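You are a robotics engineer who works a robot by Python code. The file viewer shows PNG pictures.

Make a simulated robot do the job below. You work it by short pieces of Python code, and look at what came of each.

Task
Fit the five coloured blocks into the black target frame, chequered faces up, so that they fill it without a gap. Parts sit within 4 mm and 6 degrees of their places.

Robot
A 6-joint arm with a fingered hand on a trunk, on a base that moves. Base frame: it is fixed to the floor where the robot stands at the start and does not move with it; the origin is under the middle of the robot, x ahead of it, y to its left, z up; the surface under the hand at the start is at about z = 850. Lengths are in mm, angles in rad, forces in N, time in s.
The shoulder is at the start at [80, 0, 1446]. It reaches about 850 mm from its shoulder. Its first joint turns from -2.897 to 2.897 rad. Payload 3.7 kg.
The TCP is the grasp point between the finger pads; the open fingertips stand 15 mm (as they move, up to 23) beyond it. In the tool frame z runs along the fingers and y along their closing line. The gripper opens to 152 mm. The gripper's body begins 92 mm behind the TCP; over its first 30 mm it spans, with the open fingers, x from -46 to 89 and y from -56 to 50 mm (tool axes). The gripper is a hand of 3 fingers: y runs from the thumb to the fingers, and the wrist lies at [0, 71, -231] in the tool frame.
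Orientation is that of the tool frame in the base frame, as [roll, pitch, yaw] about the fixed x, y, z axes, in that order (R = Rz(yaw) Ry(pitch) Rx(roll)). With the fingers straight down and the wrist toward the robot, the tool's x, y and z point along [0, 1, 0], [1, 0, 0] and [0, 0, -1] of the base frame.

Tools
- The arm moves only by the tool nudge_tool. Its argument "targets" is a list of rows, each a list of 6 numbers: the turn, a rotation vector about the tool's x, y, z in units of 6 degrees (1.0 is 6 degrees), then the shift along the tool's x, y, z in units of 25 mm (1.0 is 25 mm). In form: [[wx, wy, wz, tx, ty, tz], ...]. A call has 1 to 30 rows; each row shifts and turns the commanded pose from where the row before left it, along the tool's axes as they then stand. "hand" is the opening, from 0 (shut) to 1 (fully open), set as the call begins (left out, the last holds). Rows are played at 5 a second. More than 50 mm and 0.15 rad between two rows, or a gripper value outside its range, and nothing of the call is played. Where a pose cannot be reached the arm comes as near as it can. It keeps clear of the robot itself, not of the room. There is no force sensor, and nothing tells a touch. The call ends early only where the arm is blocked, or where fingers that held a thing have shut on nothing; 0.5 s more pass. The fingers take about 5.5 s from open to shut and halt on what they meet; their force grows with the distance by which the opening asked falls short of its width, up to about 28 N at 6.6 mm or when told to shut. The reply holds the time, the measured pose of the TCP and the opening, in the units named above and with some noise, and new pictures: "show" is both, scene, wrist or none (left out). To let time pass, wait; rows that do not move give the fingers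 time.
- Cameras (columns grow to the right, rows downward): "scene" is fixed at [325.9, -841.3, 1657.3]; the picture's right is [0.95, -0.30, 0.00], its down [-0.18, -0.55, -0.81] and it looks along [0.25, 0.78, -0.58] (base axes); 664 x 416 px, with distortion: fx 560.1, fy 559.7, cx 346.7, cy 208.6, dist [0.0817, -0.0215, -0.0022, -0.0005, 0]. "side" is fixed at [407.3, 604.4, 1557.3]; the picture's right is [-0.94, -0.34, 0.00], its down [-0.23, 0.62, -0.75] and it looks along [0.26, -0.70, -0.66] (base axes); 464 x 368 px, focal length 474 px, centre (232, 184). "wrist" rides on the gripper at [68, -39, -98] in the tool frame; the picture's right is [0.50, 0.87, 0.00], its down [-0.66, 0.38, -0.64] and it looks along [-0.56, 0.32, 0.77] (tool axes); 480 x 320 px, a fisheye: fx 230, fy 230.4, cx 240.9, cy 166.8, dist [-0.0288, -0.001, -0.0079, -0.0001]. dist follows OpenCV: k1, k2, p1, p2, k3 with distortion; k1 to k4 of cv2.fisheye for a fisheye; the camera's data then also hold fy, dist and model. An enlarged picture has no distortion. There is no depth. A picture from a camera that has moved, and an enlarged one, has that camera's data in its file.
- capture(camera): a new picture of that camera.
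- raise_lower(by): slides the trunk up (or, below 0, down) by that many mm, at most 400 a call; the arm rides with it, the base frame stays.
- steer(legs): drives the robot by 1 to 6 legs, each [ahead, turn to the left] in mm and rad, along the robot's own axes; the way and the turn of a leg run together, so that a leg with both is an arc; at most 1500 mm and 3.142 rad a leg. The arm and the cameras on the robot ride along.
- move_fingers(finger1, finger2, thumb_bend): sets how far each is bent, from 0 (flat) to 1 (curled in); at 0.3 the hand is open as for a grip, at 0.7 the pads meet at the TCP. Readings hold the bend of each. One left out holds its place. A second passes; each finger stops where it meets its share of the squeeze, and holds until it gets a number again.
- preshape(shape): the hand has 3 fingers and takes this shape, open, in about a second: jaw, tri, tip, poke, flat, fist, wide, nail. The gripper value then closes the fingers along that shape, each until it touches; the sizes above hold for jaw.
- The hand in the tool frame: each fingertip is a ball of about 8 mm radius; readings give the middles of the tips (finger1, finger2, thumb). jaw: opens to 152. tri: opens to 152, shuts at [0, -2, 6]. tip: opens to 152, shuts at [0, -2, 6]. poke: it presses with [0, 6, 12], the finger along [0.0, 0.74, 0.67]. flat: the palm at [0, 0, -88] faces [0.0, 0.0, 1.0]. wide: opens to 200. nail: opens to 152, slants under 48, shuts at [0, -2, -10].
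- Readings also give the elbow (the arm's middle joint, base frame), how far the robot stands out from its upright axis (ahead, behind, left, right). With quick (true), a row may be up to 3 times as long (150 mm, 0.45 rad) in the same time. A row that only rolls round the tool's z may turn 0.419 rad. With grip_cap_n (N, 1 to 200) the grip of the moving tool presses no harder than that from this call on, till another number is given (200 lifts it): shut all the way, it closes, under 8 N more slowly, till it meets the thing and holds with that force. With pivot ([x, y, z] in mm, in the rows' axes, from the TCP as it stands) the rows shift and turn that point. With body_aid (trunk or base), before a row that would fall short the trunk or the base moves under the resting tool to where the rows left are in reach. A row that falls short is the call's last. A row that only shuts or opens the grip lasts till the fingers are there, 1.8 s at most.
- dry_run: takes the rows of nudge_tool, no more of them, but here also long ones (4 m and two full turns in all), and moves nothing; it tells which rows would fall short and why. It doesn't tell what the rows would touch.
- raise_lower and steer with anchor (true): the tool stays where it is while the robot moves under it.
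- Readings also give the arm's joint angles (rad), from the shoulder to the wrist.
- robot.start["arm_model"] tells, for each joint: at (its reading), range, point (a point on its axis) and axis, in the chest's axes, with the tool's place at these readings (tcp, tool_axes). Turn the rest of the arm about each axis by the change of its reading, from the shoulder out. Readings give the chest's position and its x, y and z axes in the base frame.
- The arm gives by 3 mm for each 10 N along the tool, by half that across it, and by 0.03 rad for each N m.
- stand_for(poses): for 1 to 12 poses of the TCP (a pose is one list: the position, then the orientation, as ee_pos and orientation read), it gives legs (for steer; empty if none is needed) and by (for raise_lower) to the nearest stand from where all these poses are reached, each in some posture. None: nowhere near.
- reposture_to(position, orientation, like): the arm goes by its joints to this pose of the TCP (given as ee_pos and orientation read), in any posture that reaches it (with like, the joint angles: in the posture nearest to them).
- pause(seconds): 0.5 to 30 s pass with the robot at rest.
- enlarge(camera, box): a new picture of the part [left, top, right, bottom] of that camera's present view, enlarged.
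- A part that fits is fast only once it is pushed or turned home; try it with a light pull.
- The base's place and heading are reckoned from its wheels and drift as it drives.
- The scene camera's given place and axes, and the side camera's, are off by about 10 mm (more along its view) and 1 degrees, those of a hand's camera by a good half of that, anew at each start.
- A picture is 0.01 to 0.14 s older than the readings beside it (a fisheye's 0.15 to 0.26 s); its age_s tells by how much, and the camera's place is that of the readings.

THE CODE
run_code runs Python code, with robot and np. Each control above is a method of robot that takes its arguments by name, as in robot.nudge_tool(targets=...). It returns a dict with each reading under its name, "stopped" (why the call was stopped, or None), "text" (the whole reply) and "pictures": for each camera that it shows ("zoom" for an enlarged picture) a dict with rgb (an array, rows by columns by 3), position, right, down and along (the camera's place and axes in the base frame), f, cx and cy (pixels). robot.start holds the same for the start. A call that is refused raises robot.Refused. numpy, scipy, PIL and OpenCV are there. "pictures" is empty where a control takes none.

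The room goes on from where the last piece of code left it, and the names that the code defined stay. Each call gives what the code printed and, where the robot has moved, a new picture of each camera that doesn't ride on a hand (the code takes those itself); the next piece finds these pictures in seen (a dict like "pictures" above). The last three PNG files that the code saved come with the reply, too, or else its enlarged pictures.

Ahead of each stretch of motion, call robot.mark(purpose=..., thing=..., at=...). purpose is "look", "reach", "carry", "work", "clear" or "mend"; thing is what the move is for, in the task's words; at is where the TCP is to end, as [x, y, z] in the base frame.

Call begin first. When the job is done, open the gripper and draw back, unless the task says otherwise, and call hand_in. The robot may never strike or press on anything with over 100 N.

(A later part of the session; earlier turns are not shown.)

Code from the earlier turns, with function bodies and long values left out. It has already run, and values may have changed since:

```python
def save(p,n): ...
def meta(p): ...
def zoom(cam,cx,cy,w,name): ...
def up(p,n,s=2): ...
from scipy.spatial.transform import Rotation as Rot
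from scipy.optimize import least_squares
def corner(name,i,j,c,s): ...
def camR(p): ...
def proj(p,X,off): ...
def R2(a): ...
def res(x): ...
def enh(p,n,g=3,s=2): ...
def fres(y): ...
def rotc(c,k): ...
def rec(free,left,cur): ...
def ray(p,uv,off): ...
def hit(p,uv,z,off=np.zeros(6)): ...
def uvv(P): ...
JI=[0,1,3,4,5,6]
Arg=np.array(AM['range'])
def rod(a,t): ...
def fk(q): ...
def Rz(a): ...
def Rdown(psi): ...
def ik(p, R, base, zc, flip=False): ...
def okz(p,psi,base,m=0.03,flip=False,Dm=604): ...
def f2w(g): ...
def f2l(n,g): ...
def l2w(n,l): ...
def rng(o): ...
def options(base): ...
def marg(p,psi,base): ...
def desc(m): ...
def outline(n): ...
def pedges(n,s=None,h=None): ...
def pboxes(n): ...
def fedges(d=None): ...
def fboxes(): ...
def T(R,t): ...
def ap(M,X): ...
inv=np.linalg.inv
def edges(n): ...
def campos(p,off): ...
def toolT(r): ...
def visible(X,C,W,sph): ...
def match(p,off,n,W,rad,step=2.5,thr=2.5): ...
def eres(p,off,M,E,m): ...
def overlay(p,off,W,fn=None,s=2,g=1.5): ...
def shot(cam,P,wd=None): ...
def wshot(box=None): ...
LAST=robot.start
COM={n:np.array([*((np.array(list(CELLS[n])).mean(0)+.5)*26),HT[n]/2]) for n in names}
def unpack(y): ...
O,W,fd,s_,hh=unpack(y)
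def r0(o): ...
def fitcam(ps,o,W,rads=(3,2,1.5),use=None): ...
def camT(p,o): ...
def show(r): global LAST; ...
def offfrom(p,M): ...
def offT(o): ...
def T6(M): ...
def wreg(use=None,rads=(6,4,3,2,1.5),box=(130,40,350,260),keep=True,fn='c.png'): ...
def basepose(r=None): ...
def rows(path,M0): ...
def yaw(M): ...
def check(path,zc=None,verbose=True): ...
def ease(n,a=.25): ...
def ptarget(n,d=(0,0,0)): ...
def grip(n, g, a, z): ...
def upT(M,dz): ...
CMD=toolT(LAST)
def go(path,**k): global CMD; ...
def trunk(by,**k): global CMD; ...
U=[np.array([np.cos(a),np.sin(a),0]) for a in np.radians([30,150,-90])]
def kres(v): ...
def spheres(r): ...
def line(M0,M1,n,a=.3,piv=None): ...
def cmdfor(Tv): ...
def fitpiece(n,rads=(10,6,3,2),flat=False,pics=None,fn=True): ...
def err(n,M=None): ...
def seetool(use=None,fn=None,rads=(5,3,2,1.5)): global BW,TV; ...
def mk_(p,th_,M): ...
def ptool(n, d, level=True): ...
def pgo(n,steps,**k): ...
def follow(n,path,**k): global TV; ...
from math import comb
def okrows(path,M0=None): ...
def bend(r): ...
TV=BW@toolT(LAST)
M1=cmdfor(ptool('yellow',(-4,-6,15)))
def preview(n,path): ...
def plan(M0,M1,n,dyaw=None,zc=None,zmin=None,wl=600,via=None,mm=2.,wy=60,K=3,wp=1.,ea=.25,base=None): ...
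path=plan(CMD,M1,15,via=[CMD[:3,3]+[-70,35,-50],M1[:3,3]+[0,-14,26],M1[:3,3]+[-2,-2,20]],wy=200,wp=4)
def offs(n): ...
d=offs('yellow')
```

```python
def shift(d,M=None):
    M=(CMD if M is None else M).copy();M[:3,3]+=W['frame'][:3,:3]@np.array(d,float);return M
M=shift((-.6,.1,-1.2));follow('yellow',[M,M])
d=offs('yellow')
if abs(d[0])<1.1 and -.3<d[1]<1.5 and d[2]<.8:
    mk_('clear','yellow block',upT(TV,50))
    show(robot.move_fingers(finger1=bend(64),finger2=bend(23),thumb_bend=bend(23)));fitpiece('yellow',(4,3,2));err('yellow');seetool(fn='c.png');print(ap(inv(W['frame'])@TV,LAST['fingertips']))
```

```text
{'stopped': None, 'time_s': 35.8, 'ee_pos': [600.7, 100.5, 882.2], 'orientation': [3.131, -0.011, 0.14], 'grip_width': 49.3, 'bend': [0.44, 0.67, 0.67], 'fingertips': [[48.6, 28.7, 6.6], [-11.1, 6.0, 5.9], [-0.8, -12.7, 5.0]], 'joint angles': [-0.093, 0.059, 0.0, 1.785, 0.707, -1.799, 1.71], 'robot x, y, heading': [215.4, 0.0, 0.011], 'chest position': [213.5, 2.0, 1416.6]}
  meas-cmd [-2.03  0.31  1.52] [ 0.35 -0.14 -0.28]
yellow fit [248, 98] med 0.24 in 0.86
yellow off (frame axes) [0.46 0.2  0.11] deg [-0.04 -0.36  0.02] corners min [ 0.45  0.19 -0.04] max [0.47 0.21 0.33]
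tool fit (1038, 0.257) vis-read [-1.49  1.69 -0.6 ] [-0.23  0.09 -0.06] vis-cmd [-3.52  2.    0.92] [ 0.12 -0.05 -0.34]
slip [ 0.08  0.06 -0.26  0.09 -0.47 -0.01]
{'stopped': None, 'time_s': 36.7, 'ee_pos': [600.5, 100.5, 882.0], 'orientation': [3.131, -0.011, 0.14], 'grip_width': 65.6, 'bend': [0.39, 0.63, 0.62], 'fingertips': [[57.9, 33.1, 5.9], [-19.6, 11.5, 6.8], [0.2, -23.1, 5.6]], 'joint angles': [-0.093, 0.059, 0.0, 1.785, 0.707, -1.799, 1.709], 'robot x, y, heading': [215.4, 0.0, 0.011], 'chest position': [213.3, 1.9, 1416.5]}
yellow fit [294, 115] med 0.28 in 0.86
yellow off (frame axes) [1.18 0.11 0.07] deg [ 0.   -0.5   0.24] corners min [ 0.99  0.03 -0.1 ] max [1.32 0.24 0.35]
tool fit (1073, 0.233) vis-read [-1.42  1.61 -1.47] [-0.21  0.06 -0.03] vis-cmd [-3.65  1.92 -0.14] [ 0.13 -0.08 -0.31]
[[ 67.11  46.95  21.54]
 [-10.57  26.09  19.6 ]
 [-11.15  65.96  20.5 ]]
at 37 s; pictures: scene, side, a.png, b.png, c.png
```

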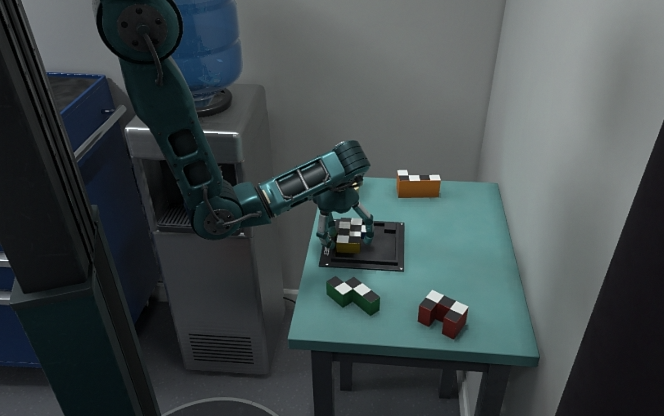

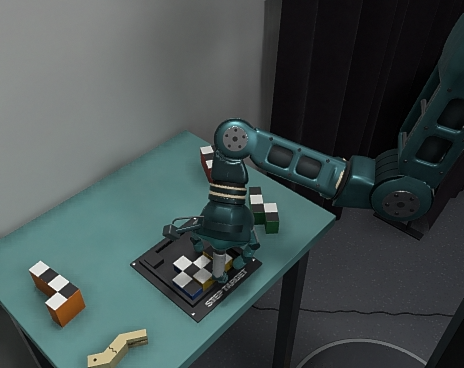

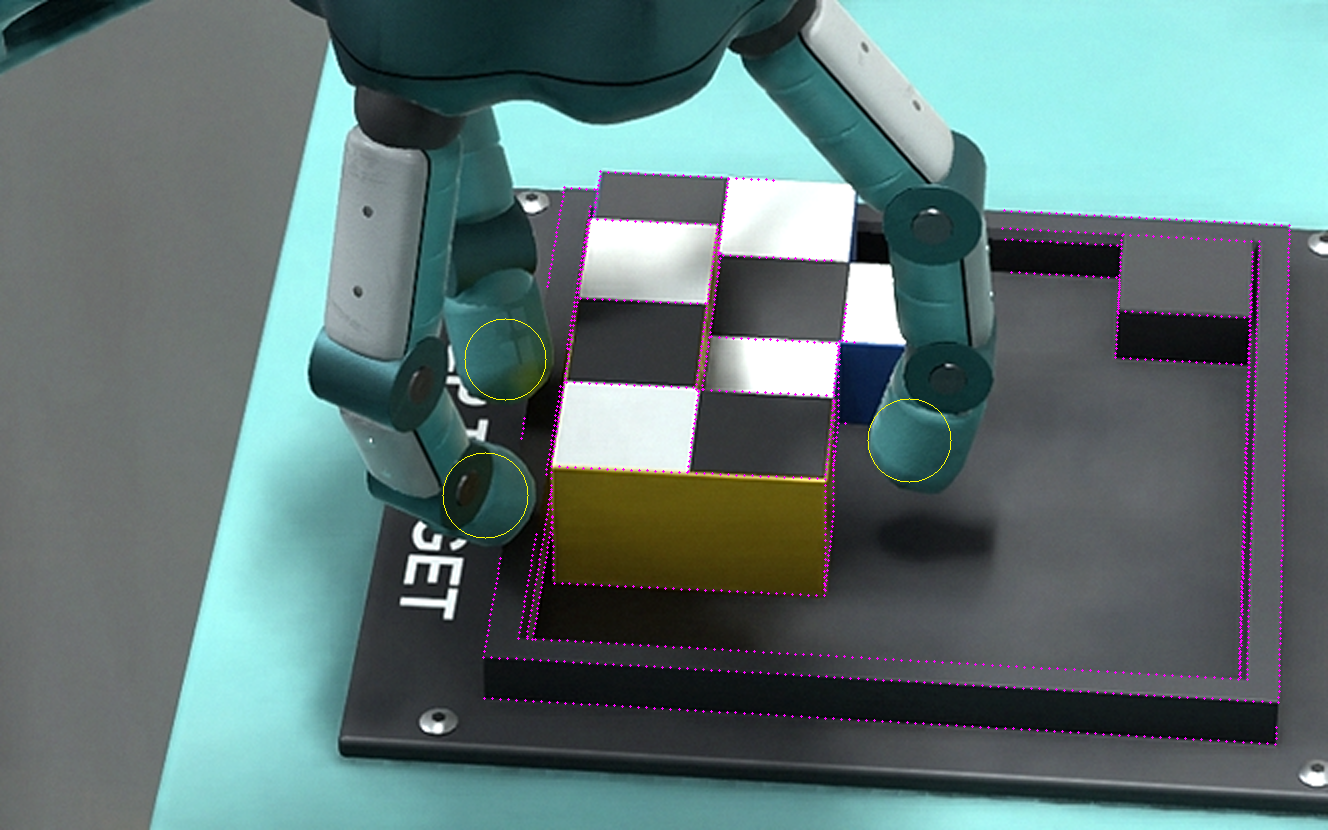

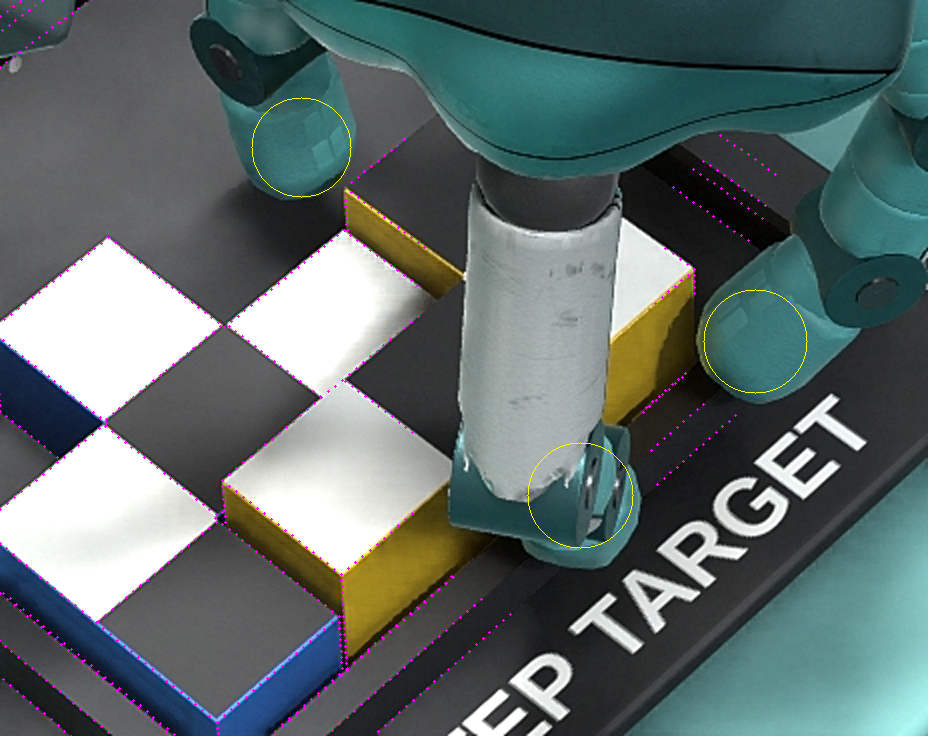

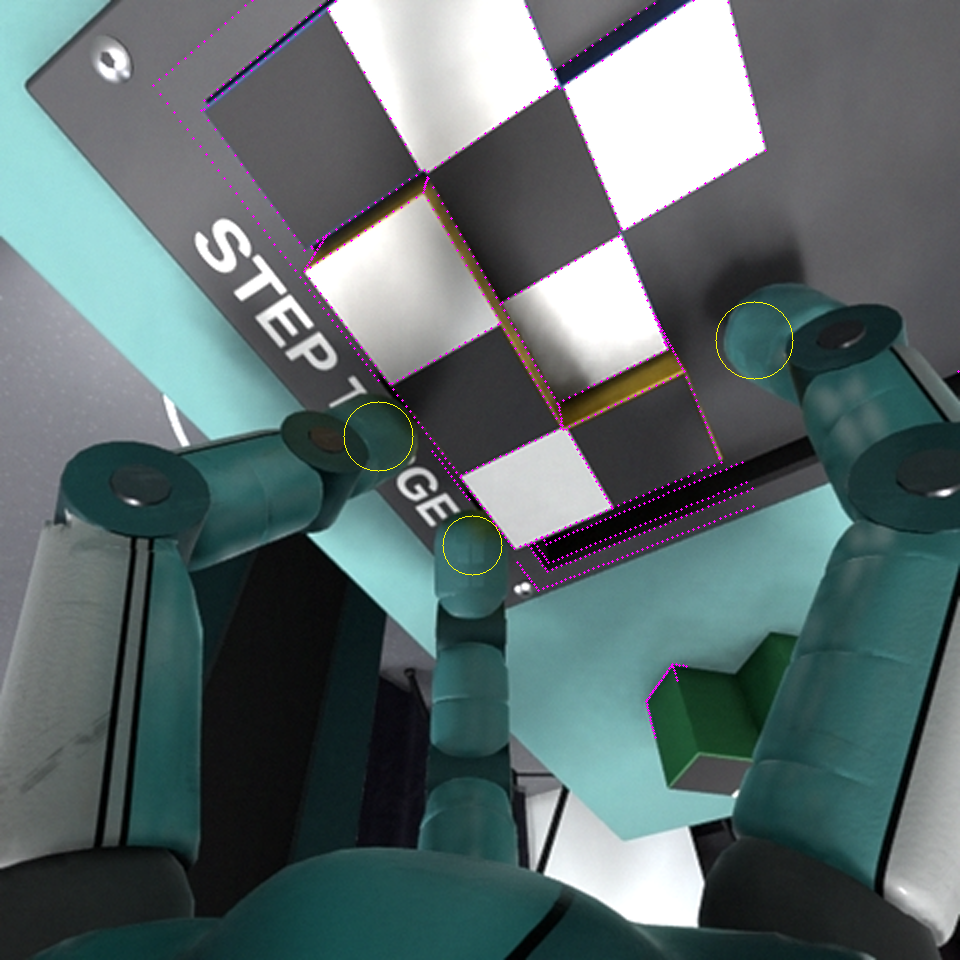

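```python
GG=grip('green',(71.8,52.3),-30,36.3);Tg=W['green']@GG
b=basepose();b2=(b[0]-50,b[1],b[2]);Ms=upT(CMD,56);Ms[0,3]-=50;M1=upT(cmdfor(Tg),22)
path=plan(Ms,M1,27,dyaw=2.9,zc=1472,base=b2,zmin=lambda s,p:912,mm=1.5,wy=150,ea=.15)
for M in path:
    Q,D=ik(M[:3,3],M[:3,:3],b2,1472);print(M[:3,3].round(0),round(np.degrees(yaw(M))),round(np.degrees(np.arccos(min(1,-M[2,2]))),1),Q[0],round(D[0]),'tip z',ap(M,[U[0]*21+[0,0,6],U[1]*67+[0,0,6],U[2]*21+[0,0,6]])[:,2].round(0))
```

```text
[556. 100. 937.] -81 1.1 [-0.09  0.08  1.75  0.7  -1.81  1.68] 444 tip z [931. 931. 930.]
[567.  99. 936.] -78 1.2 [-0.08  0.12  1.71  0.7  -1.83  1.63] 454 tip z [931. 930. 930.]
[585.  96. 936.] -73 1.6 [-0.07  0.18  1.62  0.7  -1.87  1.54] 470 tip z [931. 930. 930.]
[610.  93. 936.] -67 2.1 [-0.07  0.27  1.49  0.68 -1.91  1.41] 493 tip z [930. 929. 929.]
[635.  89. 935.] -59 2.7 [-0.06  0.37  1.34  0.64 -1.95  1.26] 518 tip z [930. 928. 928.]
[658.  83. 934.] -51 3.3 [-0.06  0.46  1.19  0.59 -1.97  1.09] 541 tip z [929. 928. 927.]
[676.  76. 934.] -44 3.9 [-0.05  0.55  1.04  0.52 -1.98  0.92] 560 tip z [929. 927. 926.]
[691.  68. 933.] -36 4.4 [-0.05  0.63  0.9   0.44 -1.98  0.75] 575 tip z [928. 927. 926.]
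[702.  59. 933.] -28 4.9 [-0.04  0.7   0.76  0.35 -1.97  0.58] 586 tip z [929. 928. 926.]
[710.  49. 934.] -20 5.3 [-0.04  0.76  0.65  0.26 -1.96  0.42] 595 tip z [930. 930. 926.]
[716.  38. 936.] -12 5.6 [-0.03  0.81  0.55  0.17 -1.94  0.27] 600 tip z [932. 933. 928.]
[721.  26. 940.] -4 5.8 [-0.03  0.85  0.48  0.07 -1.92  0.12] 603 tip z [935. 937. 932.]
[725.  14. 945.] 4 5.8 [-0.02  0.88  0.44 -0.03 -1.91 -0.03] 604 tip z [940. 943. 937.]
[729.   2. 950.] 12 5.7 [-0.02  0.88  0.45 -0.13 -1.92 -0.18] 604 tip z [945. 949. 942.]
[732. -10. 956.] 20 5.5 [-0.01  0.87  0.5  -0.22 -1.94 -0.33] 602 tip z [950. 955. 948.]
[733. -21. 962.] 28 5.1 [-0.01  0.84  0.58 -0.32 -1.96 -0.49] 598 tip z [956. 961. 954.]
[731. -30. 966.] 35 4.6 [-0.01  0.8   0.68 -0.4  -1.97 -0.65] 593 tip z [960. 965. 959.]
[726. -39. 969.] 43 4.1 [-0.    0.75  0.79 -0.49 -1.98 -0.81] 584 tip z [963. 968. 962.]
[716. -46. 969.] 49 3.5 [-0.    0.68  0.92 -0.56 -1.98 -0.96] 573 tip z [963. 967. 962.]
[701. -51. 966.] 56 2.9 [-0.    0.6   1.06 -0.61 -1.97 -1.11] 558 tip z [960. 963. 959.]
[680. -56. 960.] 62 2.3 [-0.    0.51  1.2  -0.66 -1.96 -1.24] 540 tip z [953. 956. 953.]
[654. -59. 950.] 68 1.7 [-0.    0.4   1.34 -0.68 -1.93 -1.35] 519 tip z [943. 946. 944.]
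[622. -61. 937.] 74 1.2 [-0.    0.29  1.47 -0.7  -1.89 -1.45] 498 tip z [931. 933. 931.]
[593. -63. 925.] 78 0.7 [-0.    0.19  1.57 -0.71 -1.84 -1.51] 480 tip z [919. 920. 919.]
[570. -63. 915.] 81 0.4 [-0.    0.11  1.63 -0.71 -1.8  -1.55] 468 tip z [909. 910. 909.]
[557. -64. 910.] 83 0.2 [-0.    0.06  1.66 -0.71 -1.77 -1.57] 462 tip z [903. 904. 903.]
[552. -64. 908.] 84 0.2 [-0.    0.05  1.67 -0.71 -1.76 -1.58] 460 tip z [902. 902. 902.]
at 37 s; pictures: none, as the robot has not moved
```

```python
trunk(56)
mk_('reach','green block',Tg)
show(robot.move_fingers(finger1=bend(21),finger2=bend(67),thumb_bend=bend(21)))
def steer(legs):
    global CMD
    b0=basepose();r=robot.steer(legs=legs);show(r);b1=basepose()
    CMD=T(Rz(b1[2]),[b1[0],b1[1],0])@inv(T(Rz(b0[2]),[b0[0],b0[1],0]))@CMD;M=toolT(r);print('  meas-cmd',M[:3,3]-CMD[:3,3],T6(M@inv(CMD))[3:])
steer([[-50,0]]);seetool(fn='c.png',rads=(8,5,3,2));fitpiece('yellow',(4,3,2));err('yellow');fitpiece('blue',(4,3,2));err('blue')
M1=upT(cmdfor(Tg),22)
path=plan(CMD,M1,26,dyaw=2.9,zmin=lambda s,p:min(922,M1[2,3]+200*(1-s)),mm=1.5,wy=150,ea=.15,wl=280);check(path);okrows(path)
print([int(ap(M,LAST['fingertips'])[:,2].min()) for M in path])
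```

```text
{'stopped': None, 'time_s': 38.0, 'ee_pos': [601.4, 100.6, 937.9], 'orientation': [3.129, -0.011, 0.14], 'grip_width': 65.3, 'bend': [0.4, 0.62, 0.62], 'fingertips': [[57.4, 33.1, 6.2], [-19.6, 11.5, 6.8], [0.2, -23.1, 5.6]], 'joint angles': [-0.094, 0.059, 0.0, 1.785, 0.707, -1.799, 1.71], 'robot x, y, heading': [215.4, 0.0, 0.011], 'chest position': [212.8, -0.2, 1472.0]}
  meas-cmd [-1.33  0.41  1.22] [ 0.23 -0.15 -0.28]
{'stopped': None, 'time_s': 39.2, 'ee_pos': [601.6, 100.7, 938.3], 'orientation': [3.129, -0.01, 0.143], 'grip_width': 35.7, 'bend': [0.55, 0.45, 0.63], 'fingertips': [[30.0, 17.6, 8.1], [-48.3, 26.9, 8.5], [-0.3, -22.4, 5.9]], 'joint angles': [-0.094, 0.059, 0.0, 1.787, 0.707, -1.799, 1.71], 'robot x, y, heading': [215.4, 0.0, 0.011], 'chest position': [212.8, -0.2, 1471.9]}
{'stopped': None, 'time_s': 40.6, 'ee_pos': [546.8, 100.8, 939.7], 'orientation': [3.13, -0.014, 0.144], 'grip_width': 22.5, 'bend': [0.63, 0.39, 0.63], 'fingertips': [[19.2, 10.5, 6.0], [-58.6, 32.7, 5.7], [-0.3, -22.4, 5.9]], 'joint angles': [-0.094, 0.059, 0.0, 1.787, 0.707, -1.799, 1.71], 'robot x, y, heading': [160.8, -0.1, 0.012], 'chest position': [157.8, -0.5, 1471.3]}
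  meas-cmd [-0.65 -0.18  3.02] [ 0.32 -0.31 -0.21]
tool fit (1201, 0.232) vis-read [ 4.09  2.42 -3.22] [-0.18  0.51 -0.18] vis-cmd [ 3.45  2.24 -0.19] [ 0.14  0.19 -0.39]
yellow fit [294, 216] med 0.3 in 0.8
yellow off (frame axes) [1.06 0.08 0.04] deg [-0.01 -0.21  0.26] corners min [ 0.86 -0.01 -0.03] max [1.21 0.22 0.17]
blue fit [261, 244] med 0.17 in 0.85
blue off (frame axes) [0.25 0.55 0.06] deg [ 0.03 -0.11  0.04] corners min [ 0.22  0.52 -0.01] max [0.28 0.58 0.14]
[549. 100. 937.] -81 lean 1.4 [-0.09  0.07  1.77  0.7  -1.8   1.69] 441 11.8
[553.  97. 936.] -78 lean 2.6 [-0.08  0.07  1.76  0.7  -1.82  1.63] 442 10.8
[561.  92. 936.] -73 lean 4.9 [-0.07  0.08  1.75  0.69 -1.85  1.53] 444 9.2
[571.  85. 936.] -67 lean 8.1 [-0.06  0.09  1.74  0.67 -1.88  1.39] 447 7.2
[582.  77. 934.] -60 lean 11.6 [-0.04  0.11  1.72  0.63 -1.92  1.23] 450 5.3
[592.  68. 932.] -53 lean 14.9 [-0.03  0.12  1.7   0.58 -1.94  1.07] 454 3.7
[602.  59. 930.] -46 lean 18.1 [-0.02  0.13  1.68  0.51 -1.96  0.9 ] 458 2.6
[611.  49. 927.] -39 lean 20.9 [-0.01  0.14  1.66  0.44 -1.97  0.74] 462 1.9
[619.  40. 925.] -32 lean 23.4 [-0.    0.14  1.65  0.36 -1.98  0.58] 465 1.5
[626.  30. 923.] -24 lean 25.5 [ 0.    0.15  1.63  0.27 -1.98  0.42] 467 1.5
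[631.  20. 922.] -16 lean 27.1 [ 0.01  0.15  1.63  0.18 -1.98  0.27] 469 1.5
[634.   9. 922.] -7 lean 28.2 [ 0.01  0.15  1.63  0.08 -1.98  0.12] 469 1.6
[635.  -0. 924.] 2 lean 28.8 [ 0.01  0.15  1.63 -0.01 -1.98 -0.03] 468 1.7
[635. -10. 926.] 11 lean 28.7 [ 0.01  0.15  1.65 -0.11 -1.98 -0.18] 465 1.6
[632. -19. 930.] 20 lean 28.1 [ 0.01  0.14  1.66 -0.2  -1.98 -0.33] 462 1.5
[627. -27. 933.] 28 lean 26.8 [ 0.01  0.13  1.68 -0.29 -1.98 -0.48] 458 1.5
[621. -34. 936.] 36 lean 24.9 [ 0.01  0.13  1.7  -0.38 -1.98 -0.63] 454 1.6
[613. -40. 938.] 43 lean 22.5 [ 0.    0.12  1.72 -0.46 -1.97 -0.78] 450 2.1
[604. -46. 938.] 50 lean 19.6 [ 0.    0.11  1.73 -0.53 -1.95 -0.92] 448 3.0
[593. -51. 936.] 57 lean 16.3 [-0.    0.1   1.74 -0.59 -1.93 -1.07] 447 4.4
[582. -55. 932.] 64 lean 12.6 [-0.01  0.08  1.73 -0.64 -1.9  -1.2 ] 448 6.1
[570. -58. 925.] 70 lean 8.6 [-0.01  0.07  1.72 -0.67 -1.86 -1.33] 450 8.2
[559. -61. 918.] 76 lean 4.8 [-0.01  0.06  1.71 -0.69 -1.83 -1.44] 453 10.4
[551. -63. 912.] 80 lean 2.1 [-0.01  0.05  1.69 -0.7  -1.8  -1.52] 456 12.1
[546. -64. 909.] 83 lean 0.4 [-0.    0.05  1.68 -0.7  -1.78 -1.57] 458 13.2
[545. -64. 908.] 84 lean 0.2 [-0.    0.05  1.68 -0.71 -1.77 -1.58] 459 13.5
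0.14 14.0 every row is in reach
[930, 929, 927, 924, 922, 920, 919, 915, 911, 908, 906, 906, 907, 910, 914, 918, 922, 925, 927, 926, 923, 917, 910, 905, 902, 901]
at 41 s; pictures: scene, side, c.png, a.png, b.png
```

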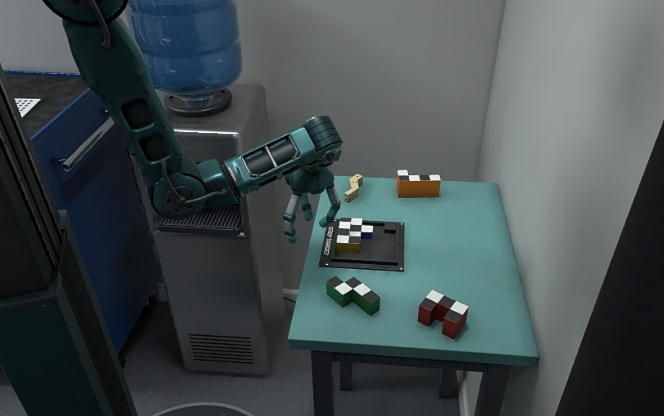

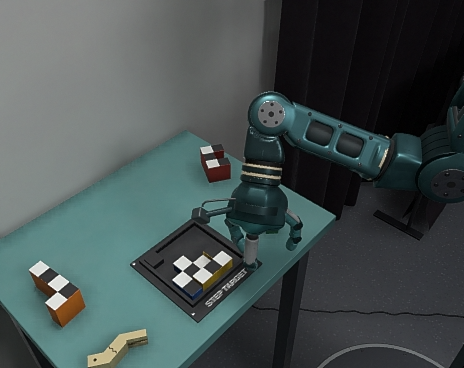

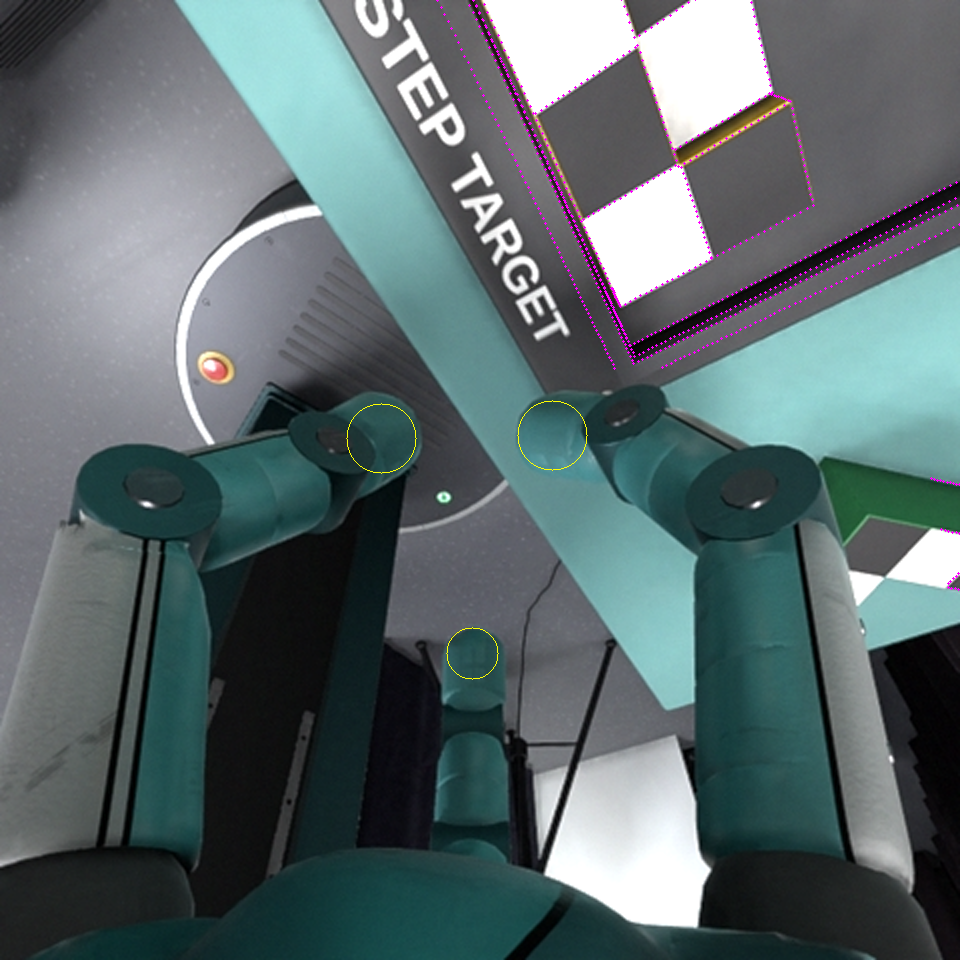

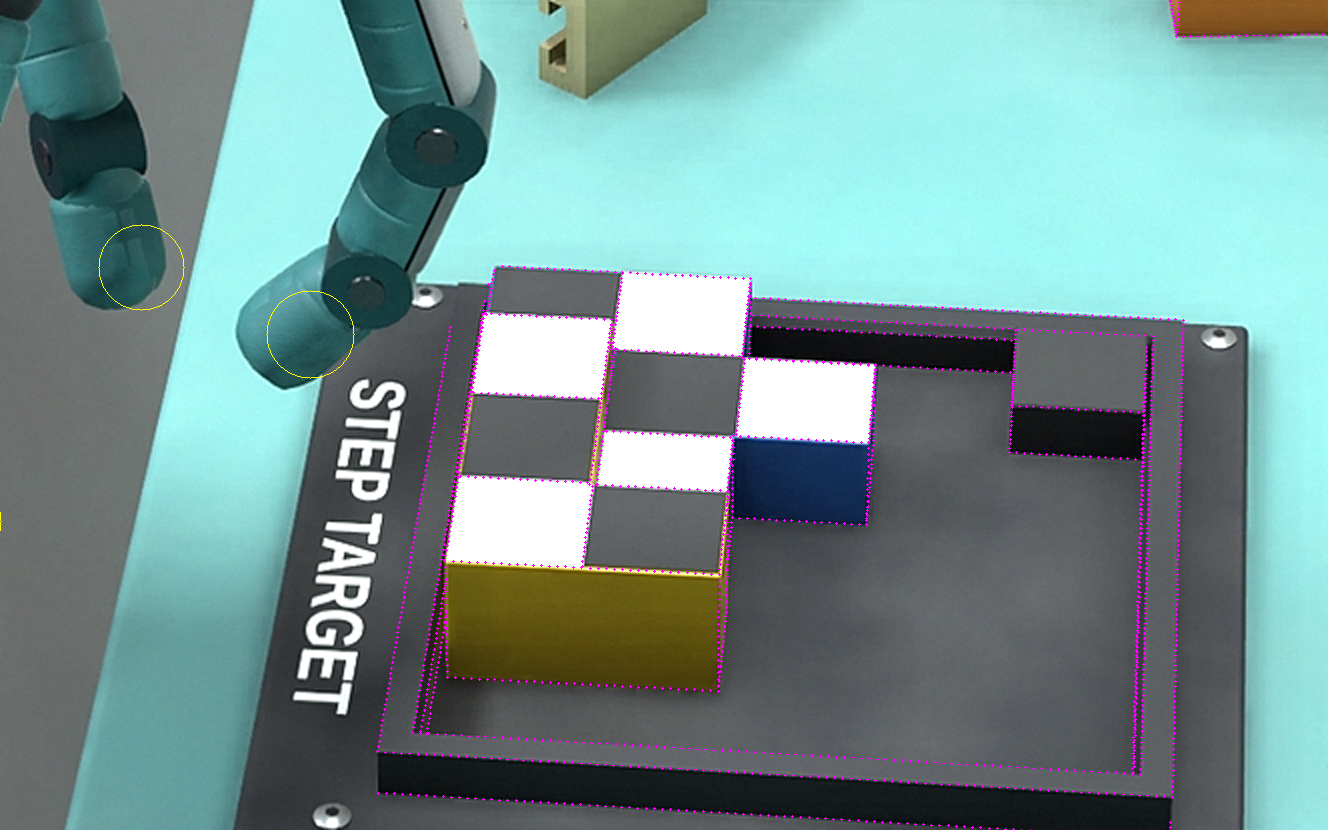

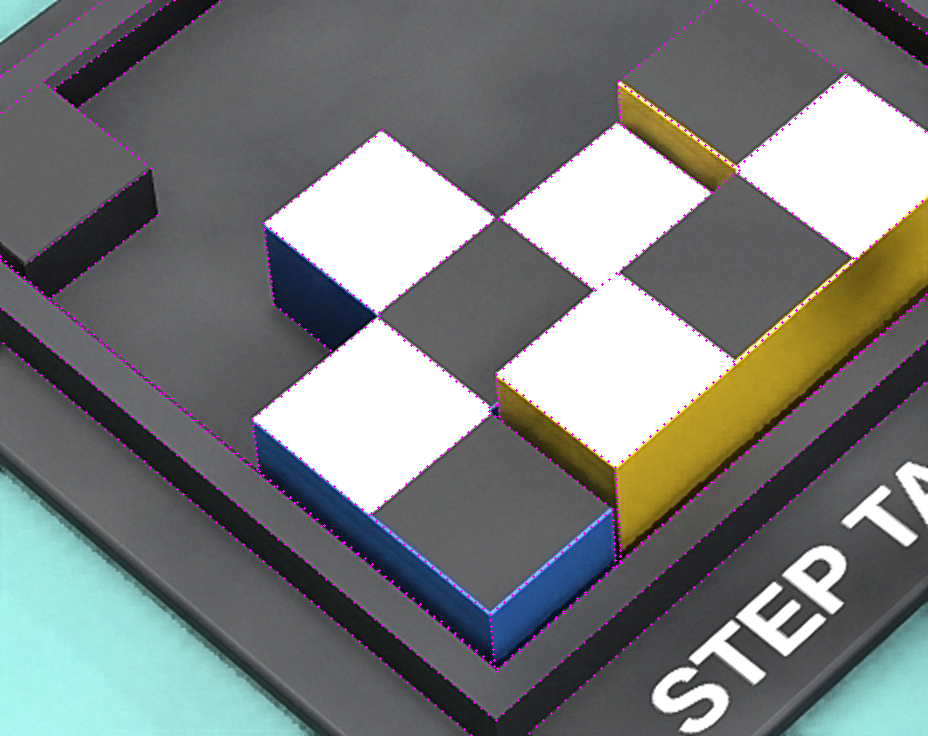

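```python
BW=T(np.eye(3),[-2,2,-2]);TV=T(Rz(np.radians(-.35))@CMD[:3,:3],CMD[:3,3]+[-3,2,-.2]);M1=upT(cmdfor(Tg),22)
path=plan(CMD,M1,26,dyaw=2.9,zmin=lambda s,p:min(922,M1[2,3]+200*(1-s)),mm=1.5,wy=150,ea=.15,wl=390);c_=check(path)
tz=[int(ap(M,LAST['fingertips'])[:,2].min()) for M in path];print(tz)
if okrows(path) and min(tz)>=900:
    go(path+[path[-1]]);seetool(fn='c.png',rads=(8,5,3,2));print('to go',Tg[:3,3]-TV[:3,3],T6(Tg@inv(TV))[3:]);print(ap(inv(W['frame'])@ptarget('green')@GG,LAST['fingertips']))
```

```text
[551. 100. 936.] -81 lean 1.1 [-0.09  0.08  1.76  0.7  -1.8   1.69] 443 11.6
[561.  99. 936.] -77 lean 1.6 [-0.09  0.11  1.71  0.7  -1.83  1.63] 452 10.3
[577.  95. 935.] -72 lean 2.4 [-0.08  0.16  1.64  0.7  -1.86  1.53] 466 8.2
[599.  91. 933.] -65 lean 3.6 [-0.07  0.24  1.53  0.67 -1.91  1.38] 486 5.8
[622.  85. 931.] -57 lean 4.9 [-0.06  0.32  1.41  0.63 -1.94  1.22] 507 3.6
[643.  79. 928.] -50 lean 6.2 [-0.05  0.4   1.28  0.57 -1.97  1.05] 527 2.2
[662.  72. 926.] -42 lean 7.2 [-0.05  0.47  1.16  0.5  -1.98  0.88] 545 1.5
[678.  64. 924.] -34 lean 8.2 [-0.05  0.54  1.03  0.42 -1.98  0.71] 561 1.5
[692.  56. 923.] -26 lean 8.9 [-0.04  0.6   0.91  0.33 -1.97  0.54] 573 2.1
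[702.  46. 922.] -18 lean 9.6 [-0.04  0.66  0.8   0.24 -1.95  0.38] 583 3.2
[711.  36. 922.] -10 lean 10.0 [-0.04  0.71  0.72  0.14 -1.93  0.23] 590 4.4
[716.  26. 924.] -2 lean 10.2 [-0.03  0.74  0.66  0.05 -1.92  0.08] 594 5.2
[719.  15. 926.] 6 lean 10.3 [-0.03  0.75  0.65 -0.05 -1.92 -0.06] 594 5.3
[719.   5. 929.] 14 lean 10.2 [-0.03  0.74  0.69 -0.14 -1.93 -0.2 ] 592 4.5
[717.  -5. 933.] 22 lean 10.0 [-0.03  0.7   0.76 -0.24 -1.95 -0.36] 587 3.3
[711. -15. 936.] 30 lean 9.5 [-0.03  0.66  0.86 -0.33 -1.97 -0.51] 579 2.2
[702. -24. 939.] 38 lean 8.9 [-0.02  0.61  0.96 -0.42 -1.98 -0.67] 568 1.5
[690. -32. 940.] 45 lean 8.0 [-0.02  0.54  1.08 -0.5  -1.98 -0.83] 555 1.5
[674. -39. 939.] 52 lean 7.0 [-0.02  0.48  1.19 -0.56 -1.97 -0.98] 541 2.1
[655. -45. 937.] 59 lean 5.9 [-0.02  0.4   1.3  -0.62 -1.95 -1.13] 525 3.3
[633. -51. 932.] 65 lean 4.6 [-0.02  0.33  1.4  -0.66 -1.92 -1.25] 509 5.1
[608. -56. 925.] 72 lean 3.1 [-0.02  0.24  1.49 -0.68 -1.88 -1.37] 493 7.4
[583. -59. 918.] 77 lean 1.8 [-0.01  0.17  1.57 -0.7  -1.83 -1.46] 479 9.9
[566. -62. 912.] 81 lean 0.8 [-0.01  0.11  1.62 -0.71 -1.8  -1.53] 470 11.9
[555. -64. 909.] 83 lean 0.2 [-0.01  0.08  1.65 -0.71 -1.78 -1.56] 465 13.3
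[551. -64. 908.] 84 lean 0.0 [-0.01  0.07  1.66 -0.71 -1.77 -1.57] 463 13.7
[930, 929, 927, 925, 923, 920, 918, 915, 913, 912, 912, 913, 916, 919, 923, 927, 930, 931, 931, 929, 924, 918, 911, 906, 902, 901]
0.14 26.3 every row is in reach
{'stopped': None, 'time_s': 46.4, 'ee_pos': [554.9, -63.7, 908.0], 'orientation': [3.139, 0.005, 3.032], 'grip_width': 22.5, 'bend': [0.63, 0.39, 0.63], 'fingertips': [[19.2, 10.5, 6.0], [-58.6, 32.7, 5.7], [-0.3, -22.4, 5.9]], 'joint angles': [-0.007, 0.058, 0.0, 1.674, -0.707, -1.772, -1.574], 'robot x, y, heading': [161.0, -0.1, 0.012], 'chest position': [163.7, 1.0, 1471.3]}
  meas-cmd [3.59 0.51 0.38] [ 0.12 -0.31 -0.13]
tool fit (686, 0.238) vis-read [-2.48  2.53 -0.41] [ 0.03  0.03 -0.11] vis-cmd [ 1.12  3.05 -0.04] [ 0.14 -0.28 -0.24]
to go [ -4.12  -1.05 -22.16] [-0.14  0.27 -0.11]
[[ 90.49  63.68  30.3 ]
 [ 70.82 -14.8   30.6 ]
 [ 52.25  63.24  30.4 ]]
at 46 s; pictures: scene, side, c.png
```

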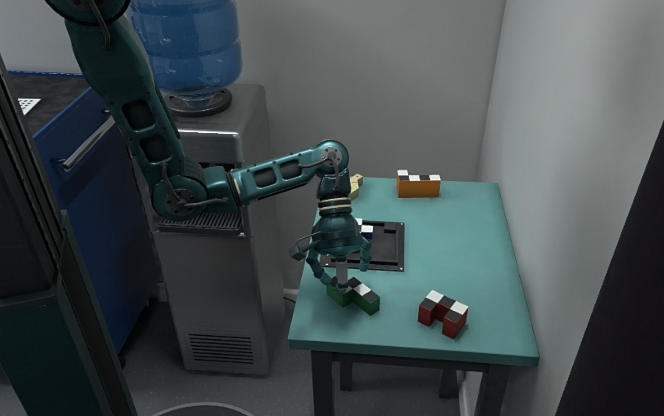

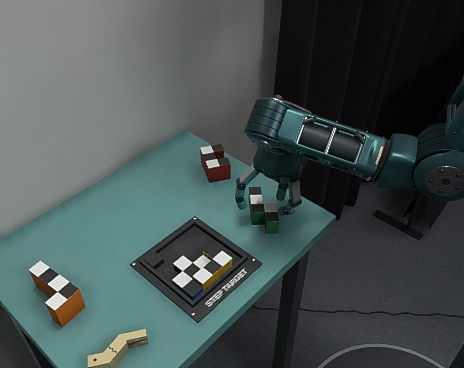

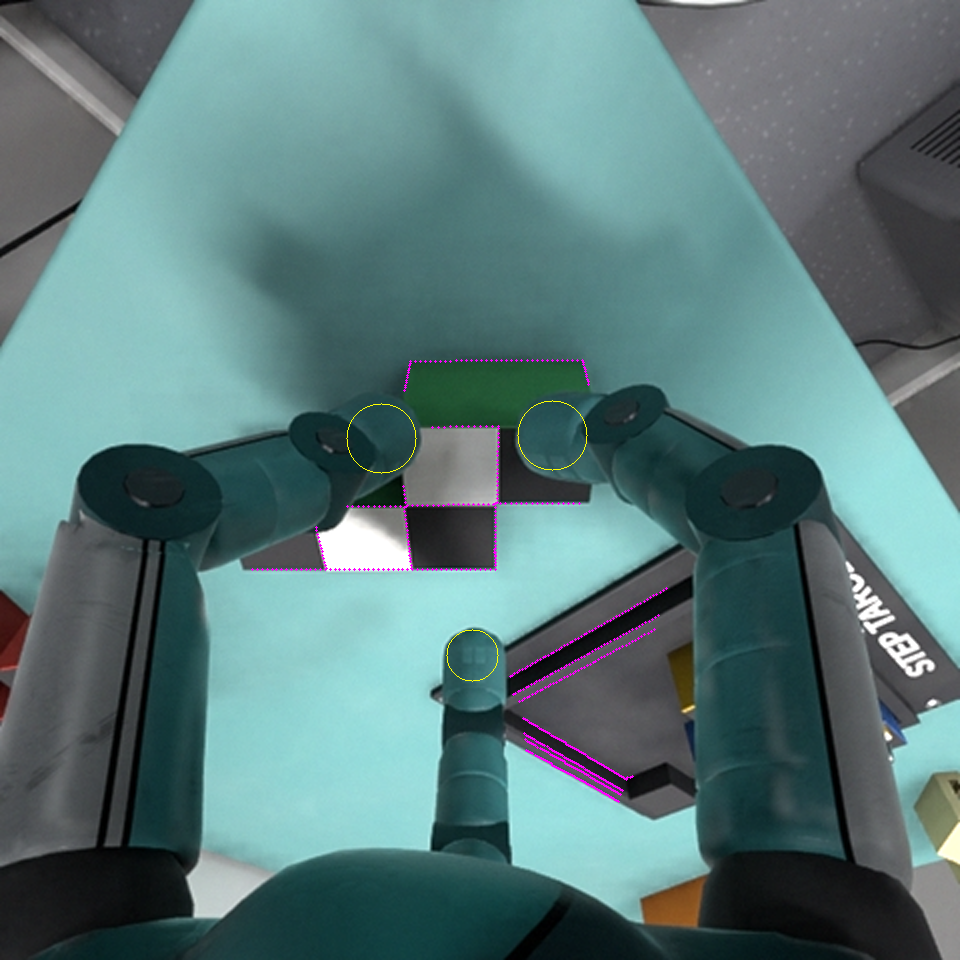

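```python
M1=cmdfor(Tg);Mm=upT(M1,14);path=line(CMD,Mm,2,a=.01)+line(Mm,M1,3,a=.01)+[M1]
def inframe(n,X): return ap(inv(W['frame'])@ptarget(n)@inv(W[n])@TV,X)
if okrows(path):
    go(path);seetool();t=inframe('green',[0,0,0]);print('tcp',t,T6(Tg@inv(TV))[3:])
    if 70.6<t[0]<73.2 and abs(t[1]-52.3)<1.5 and 35.3<t[2]<37.3:
        W0=W['green'].copy()
        show(robot.move_fingers(finger1=bend(12),finger2=bend(44),thumb_bend=bend(12)))
        fitpiece('green',(8,5,3,2));seetool(fn='c.png');print(inframe('green',LAST['fingertips']));print(T6(inv(W0)@W['green']))
```

```text
0.003 4.7 every row is in reach
{'stopped': None, 'time_s': 47.7, 'ee_pos': [549.2, -64.7, 886.8], 'orientation': [3.135, -0.007, 3.031], 'grip_width': 22.5, 'bend': [0.63, 0.39, 0.63], 'fingertips': [[19.2, 10.5, 6.0], [-58.6, 32.7, 5.7], [-0.3, -22.4, 5.9]], 'joint angles': [0.002, 0.049, 0.0, 1.6, -0.695, -1.714, -1.532], 'robot x, y, heading': [161.0, -0.1, 0.012], 'chest position': [163.6, 1.0, 1471.3]}
  meas-cmd [2.01 0.56 1.34] [ 0.56  0.08 -0.07]
tool fit (643, 0.249) vis-read [-1.87  2.55  1.39] [-0.19 -0.19 -0.23] vis-cmd [0.14 3.11 2.73] [ 0.37 -0.12 -0.3 ]
tcp [72.25 53.17 39.06] [-0.23 -0.16  0.07]
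at 48 s; pictures: scene, side, 194_zoom.png
```

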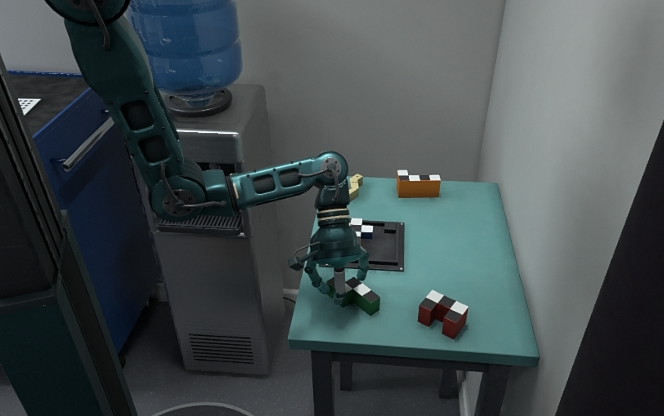

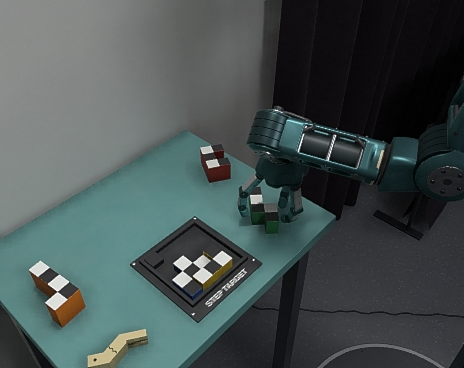

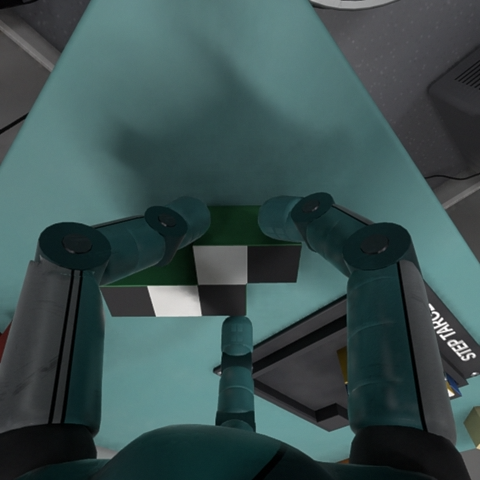

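```python
W0=W['green'].copy();BW=T(np.eye(3),[-2,2.3,-1])
show(robot.move_fingers(finger1=bend(12),finger2=bend(44),thumb_bend=bend(12)))
fitpiece('green',(8,5,3,2));seetool(fn='c.png');print(inframe('green',[0,0,0]),inframe('green',LAST['fingertips']));print(T6(inv(W0)@W['green']))
```

```text
{'stopped': None, 'time_s': 48.9, 'ee_pos': [549.3, -64.6, 887.2], 'orientation': [3.137, -0.005, 3.031], 'grip_width': 6.6, 'bend': [0.68, 0.44, 0.67], 'fingertips': [[11.2, 6.8, 6.0], [-50.1, 28.9, 6.9], [0.4, -11.4, 5.8]], 'joint angles': [0.0, 0.049, 0.0, 1.604, -0.695, -1.714, -1.532], 'robot x, y, heading': [161.0, -0.1, 0.012], 'chest position': [163.6, 1.0, 1471.3]}
green fit [251, 269] med 0.25 in 0.88
tool fit (555, 0.238) vis-read [-1.48  1.71 -0.89] [-0.09  0.15 -0.17] vis-cmd [0.63 2.38 0.85] [ 0.34  0.13 -0.24]
[72.85 50.96 36.2 ] [[84.54 56.83 30.15]
 [70.99 -6.91 29.85]
 [63.38 57.26 30.35]]
[ 1.31 -3.57  1.2  -0.83  0.36  1.83]
at 49 s; pictures: scene, side, a.png, b.png, c.png
```

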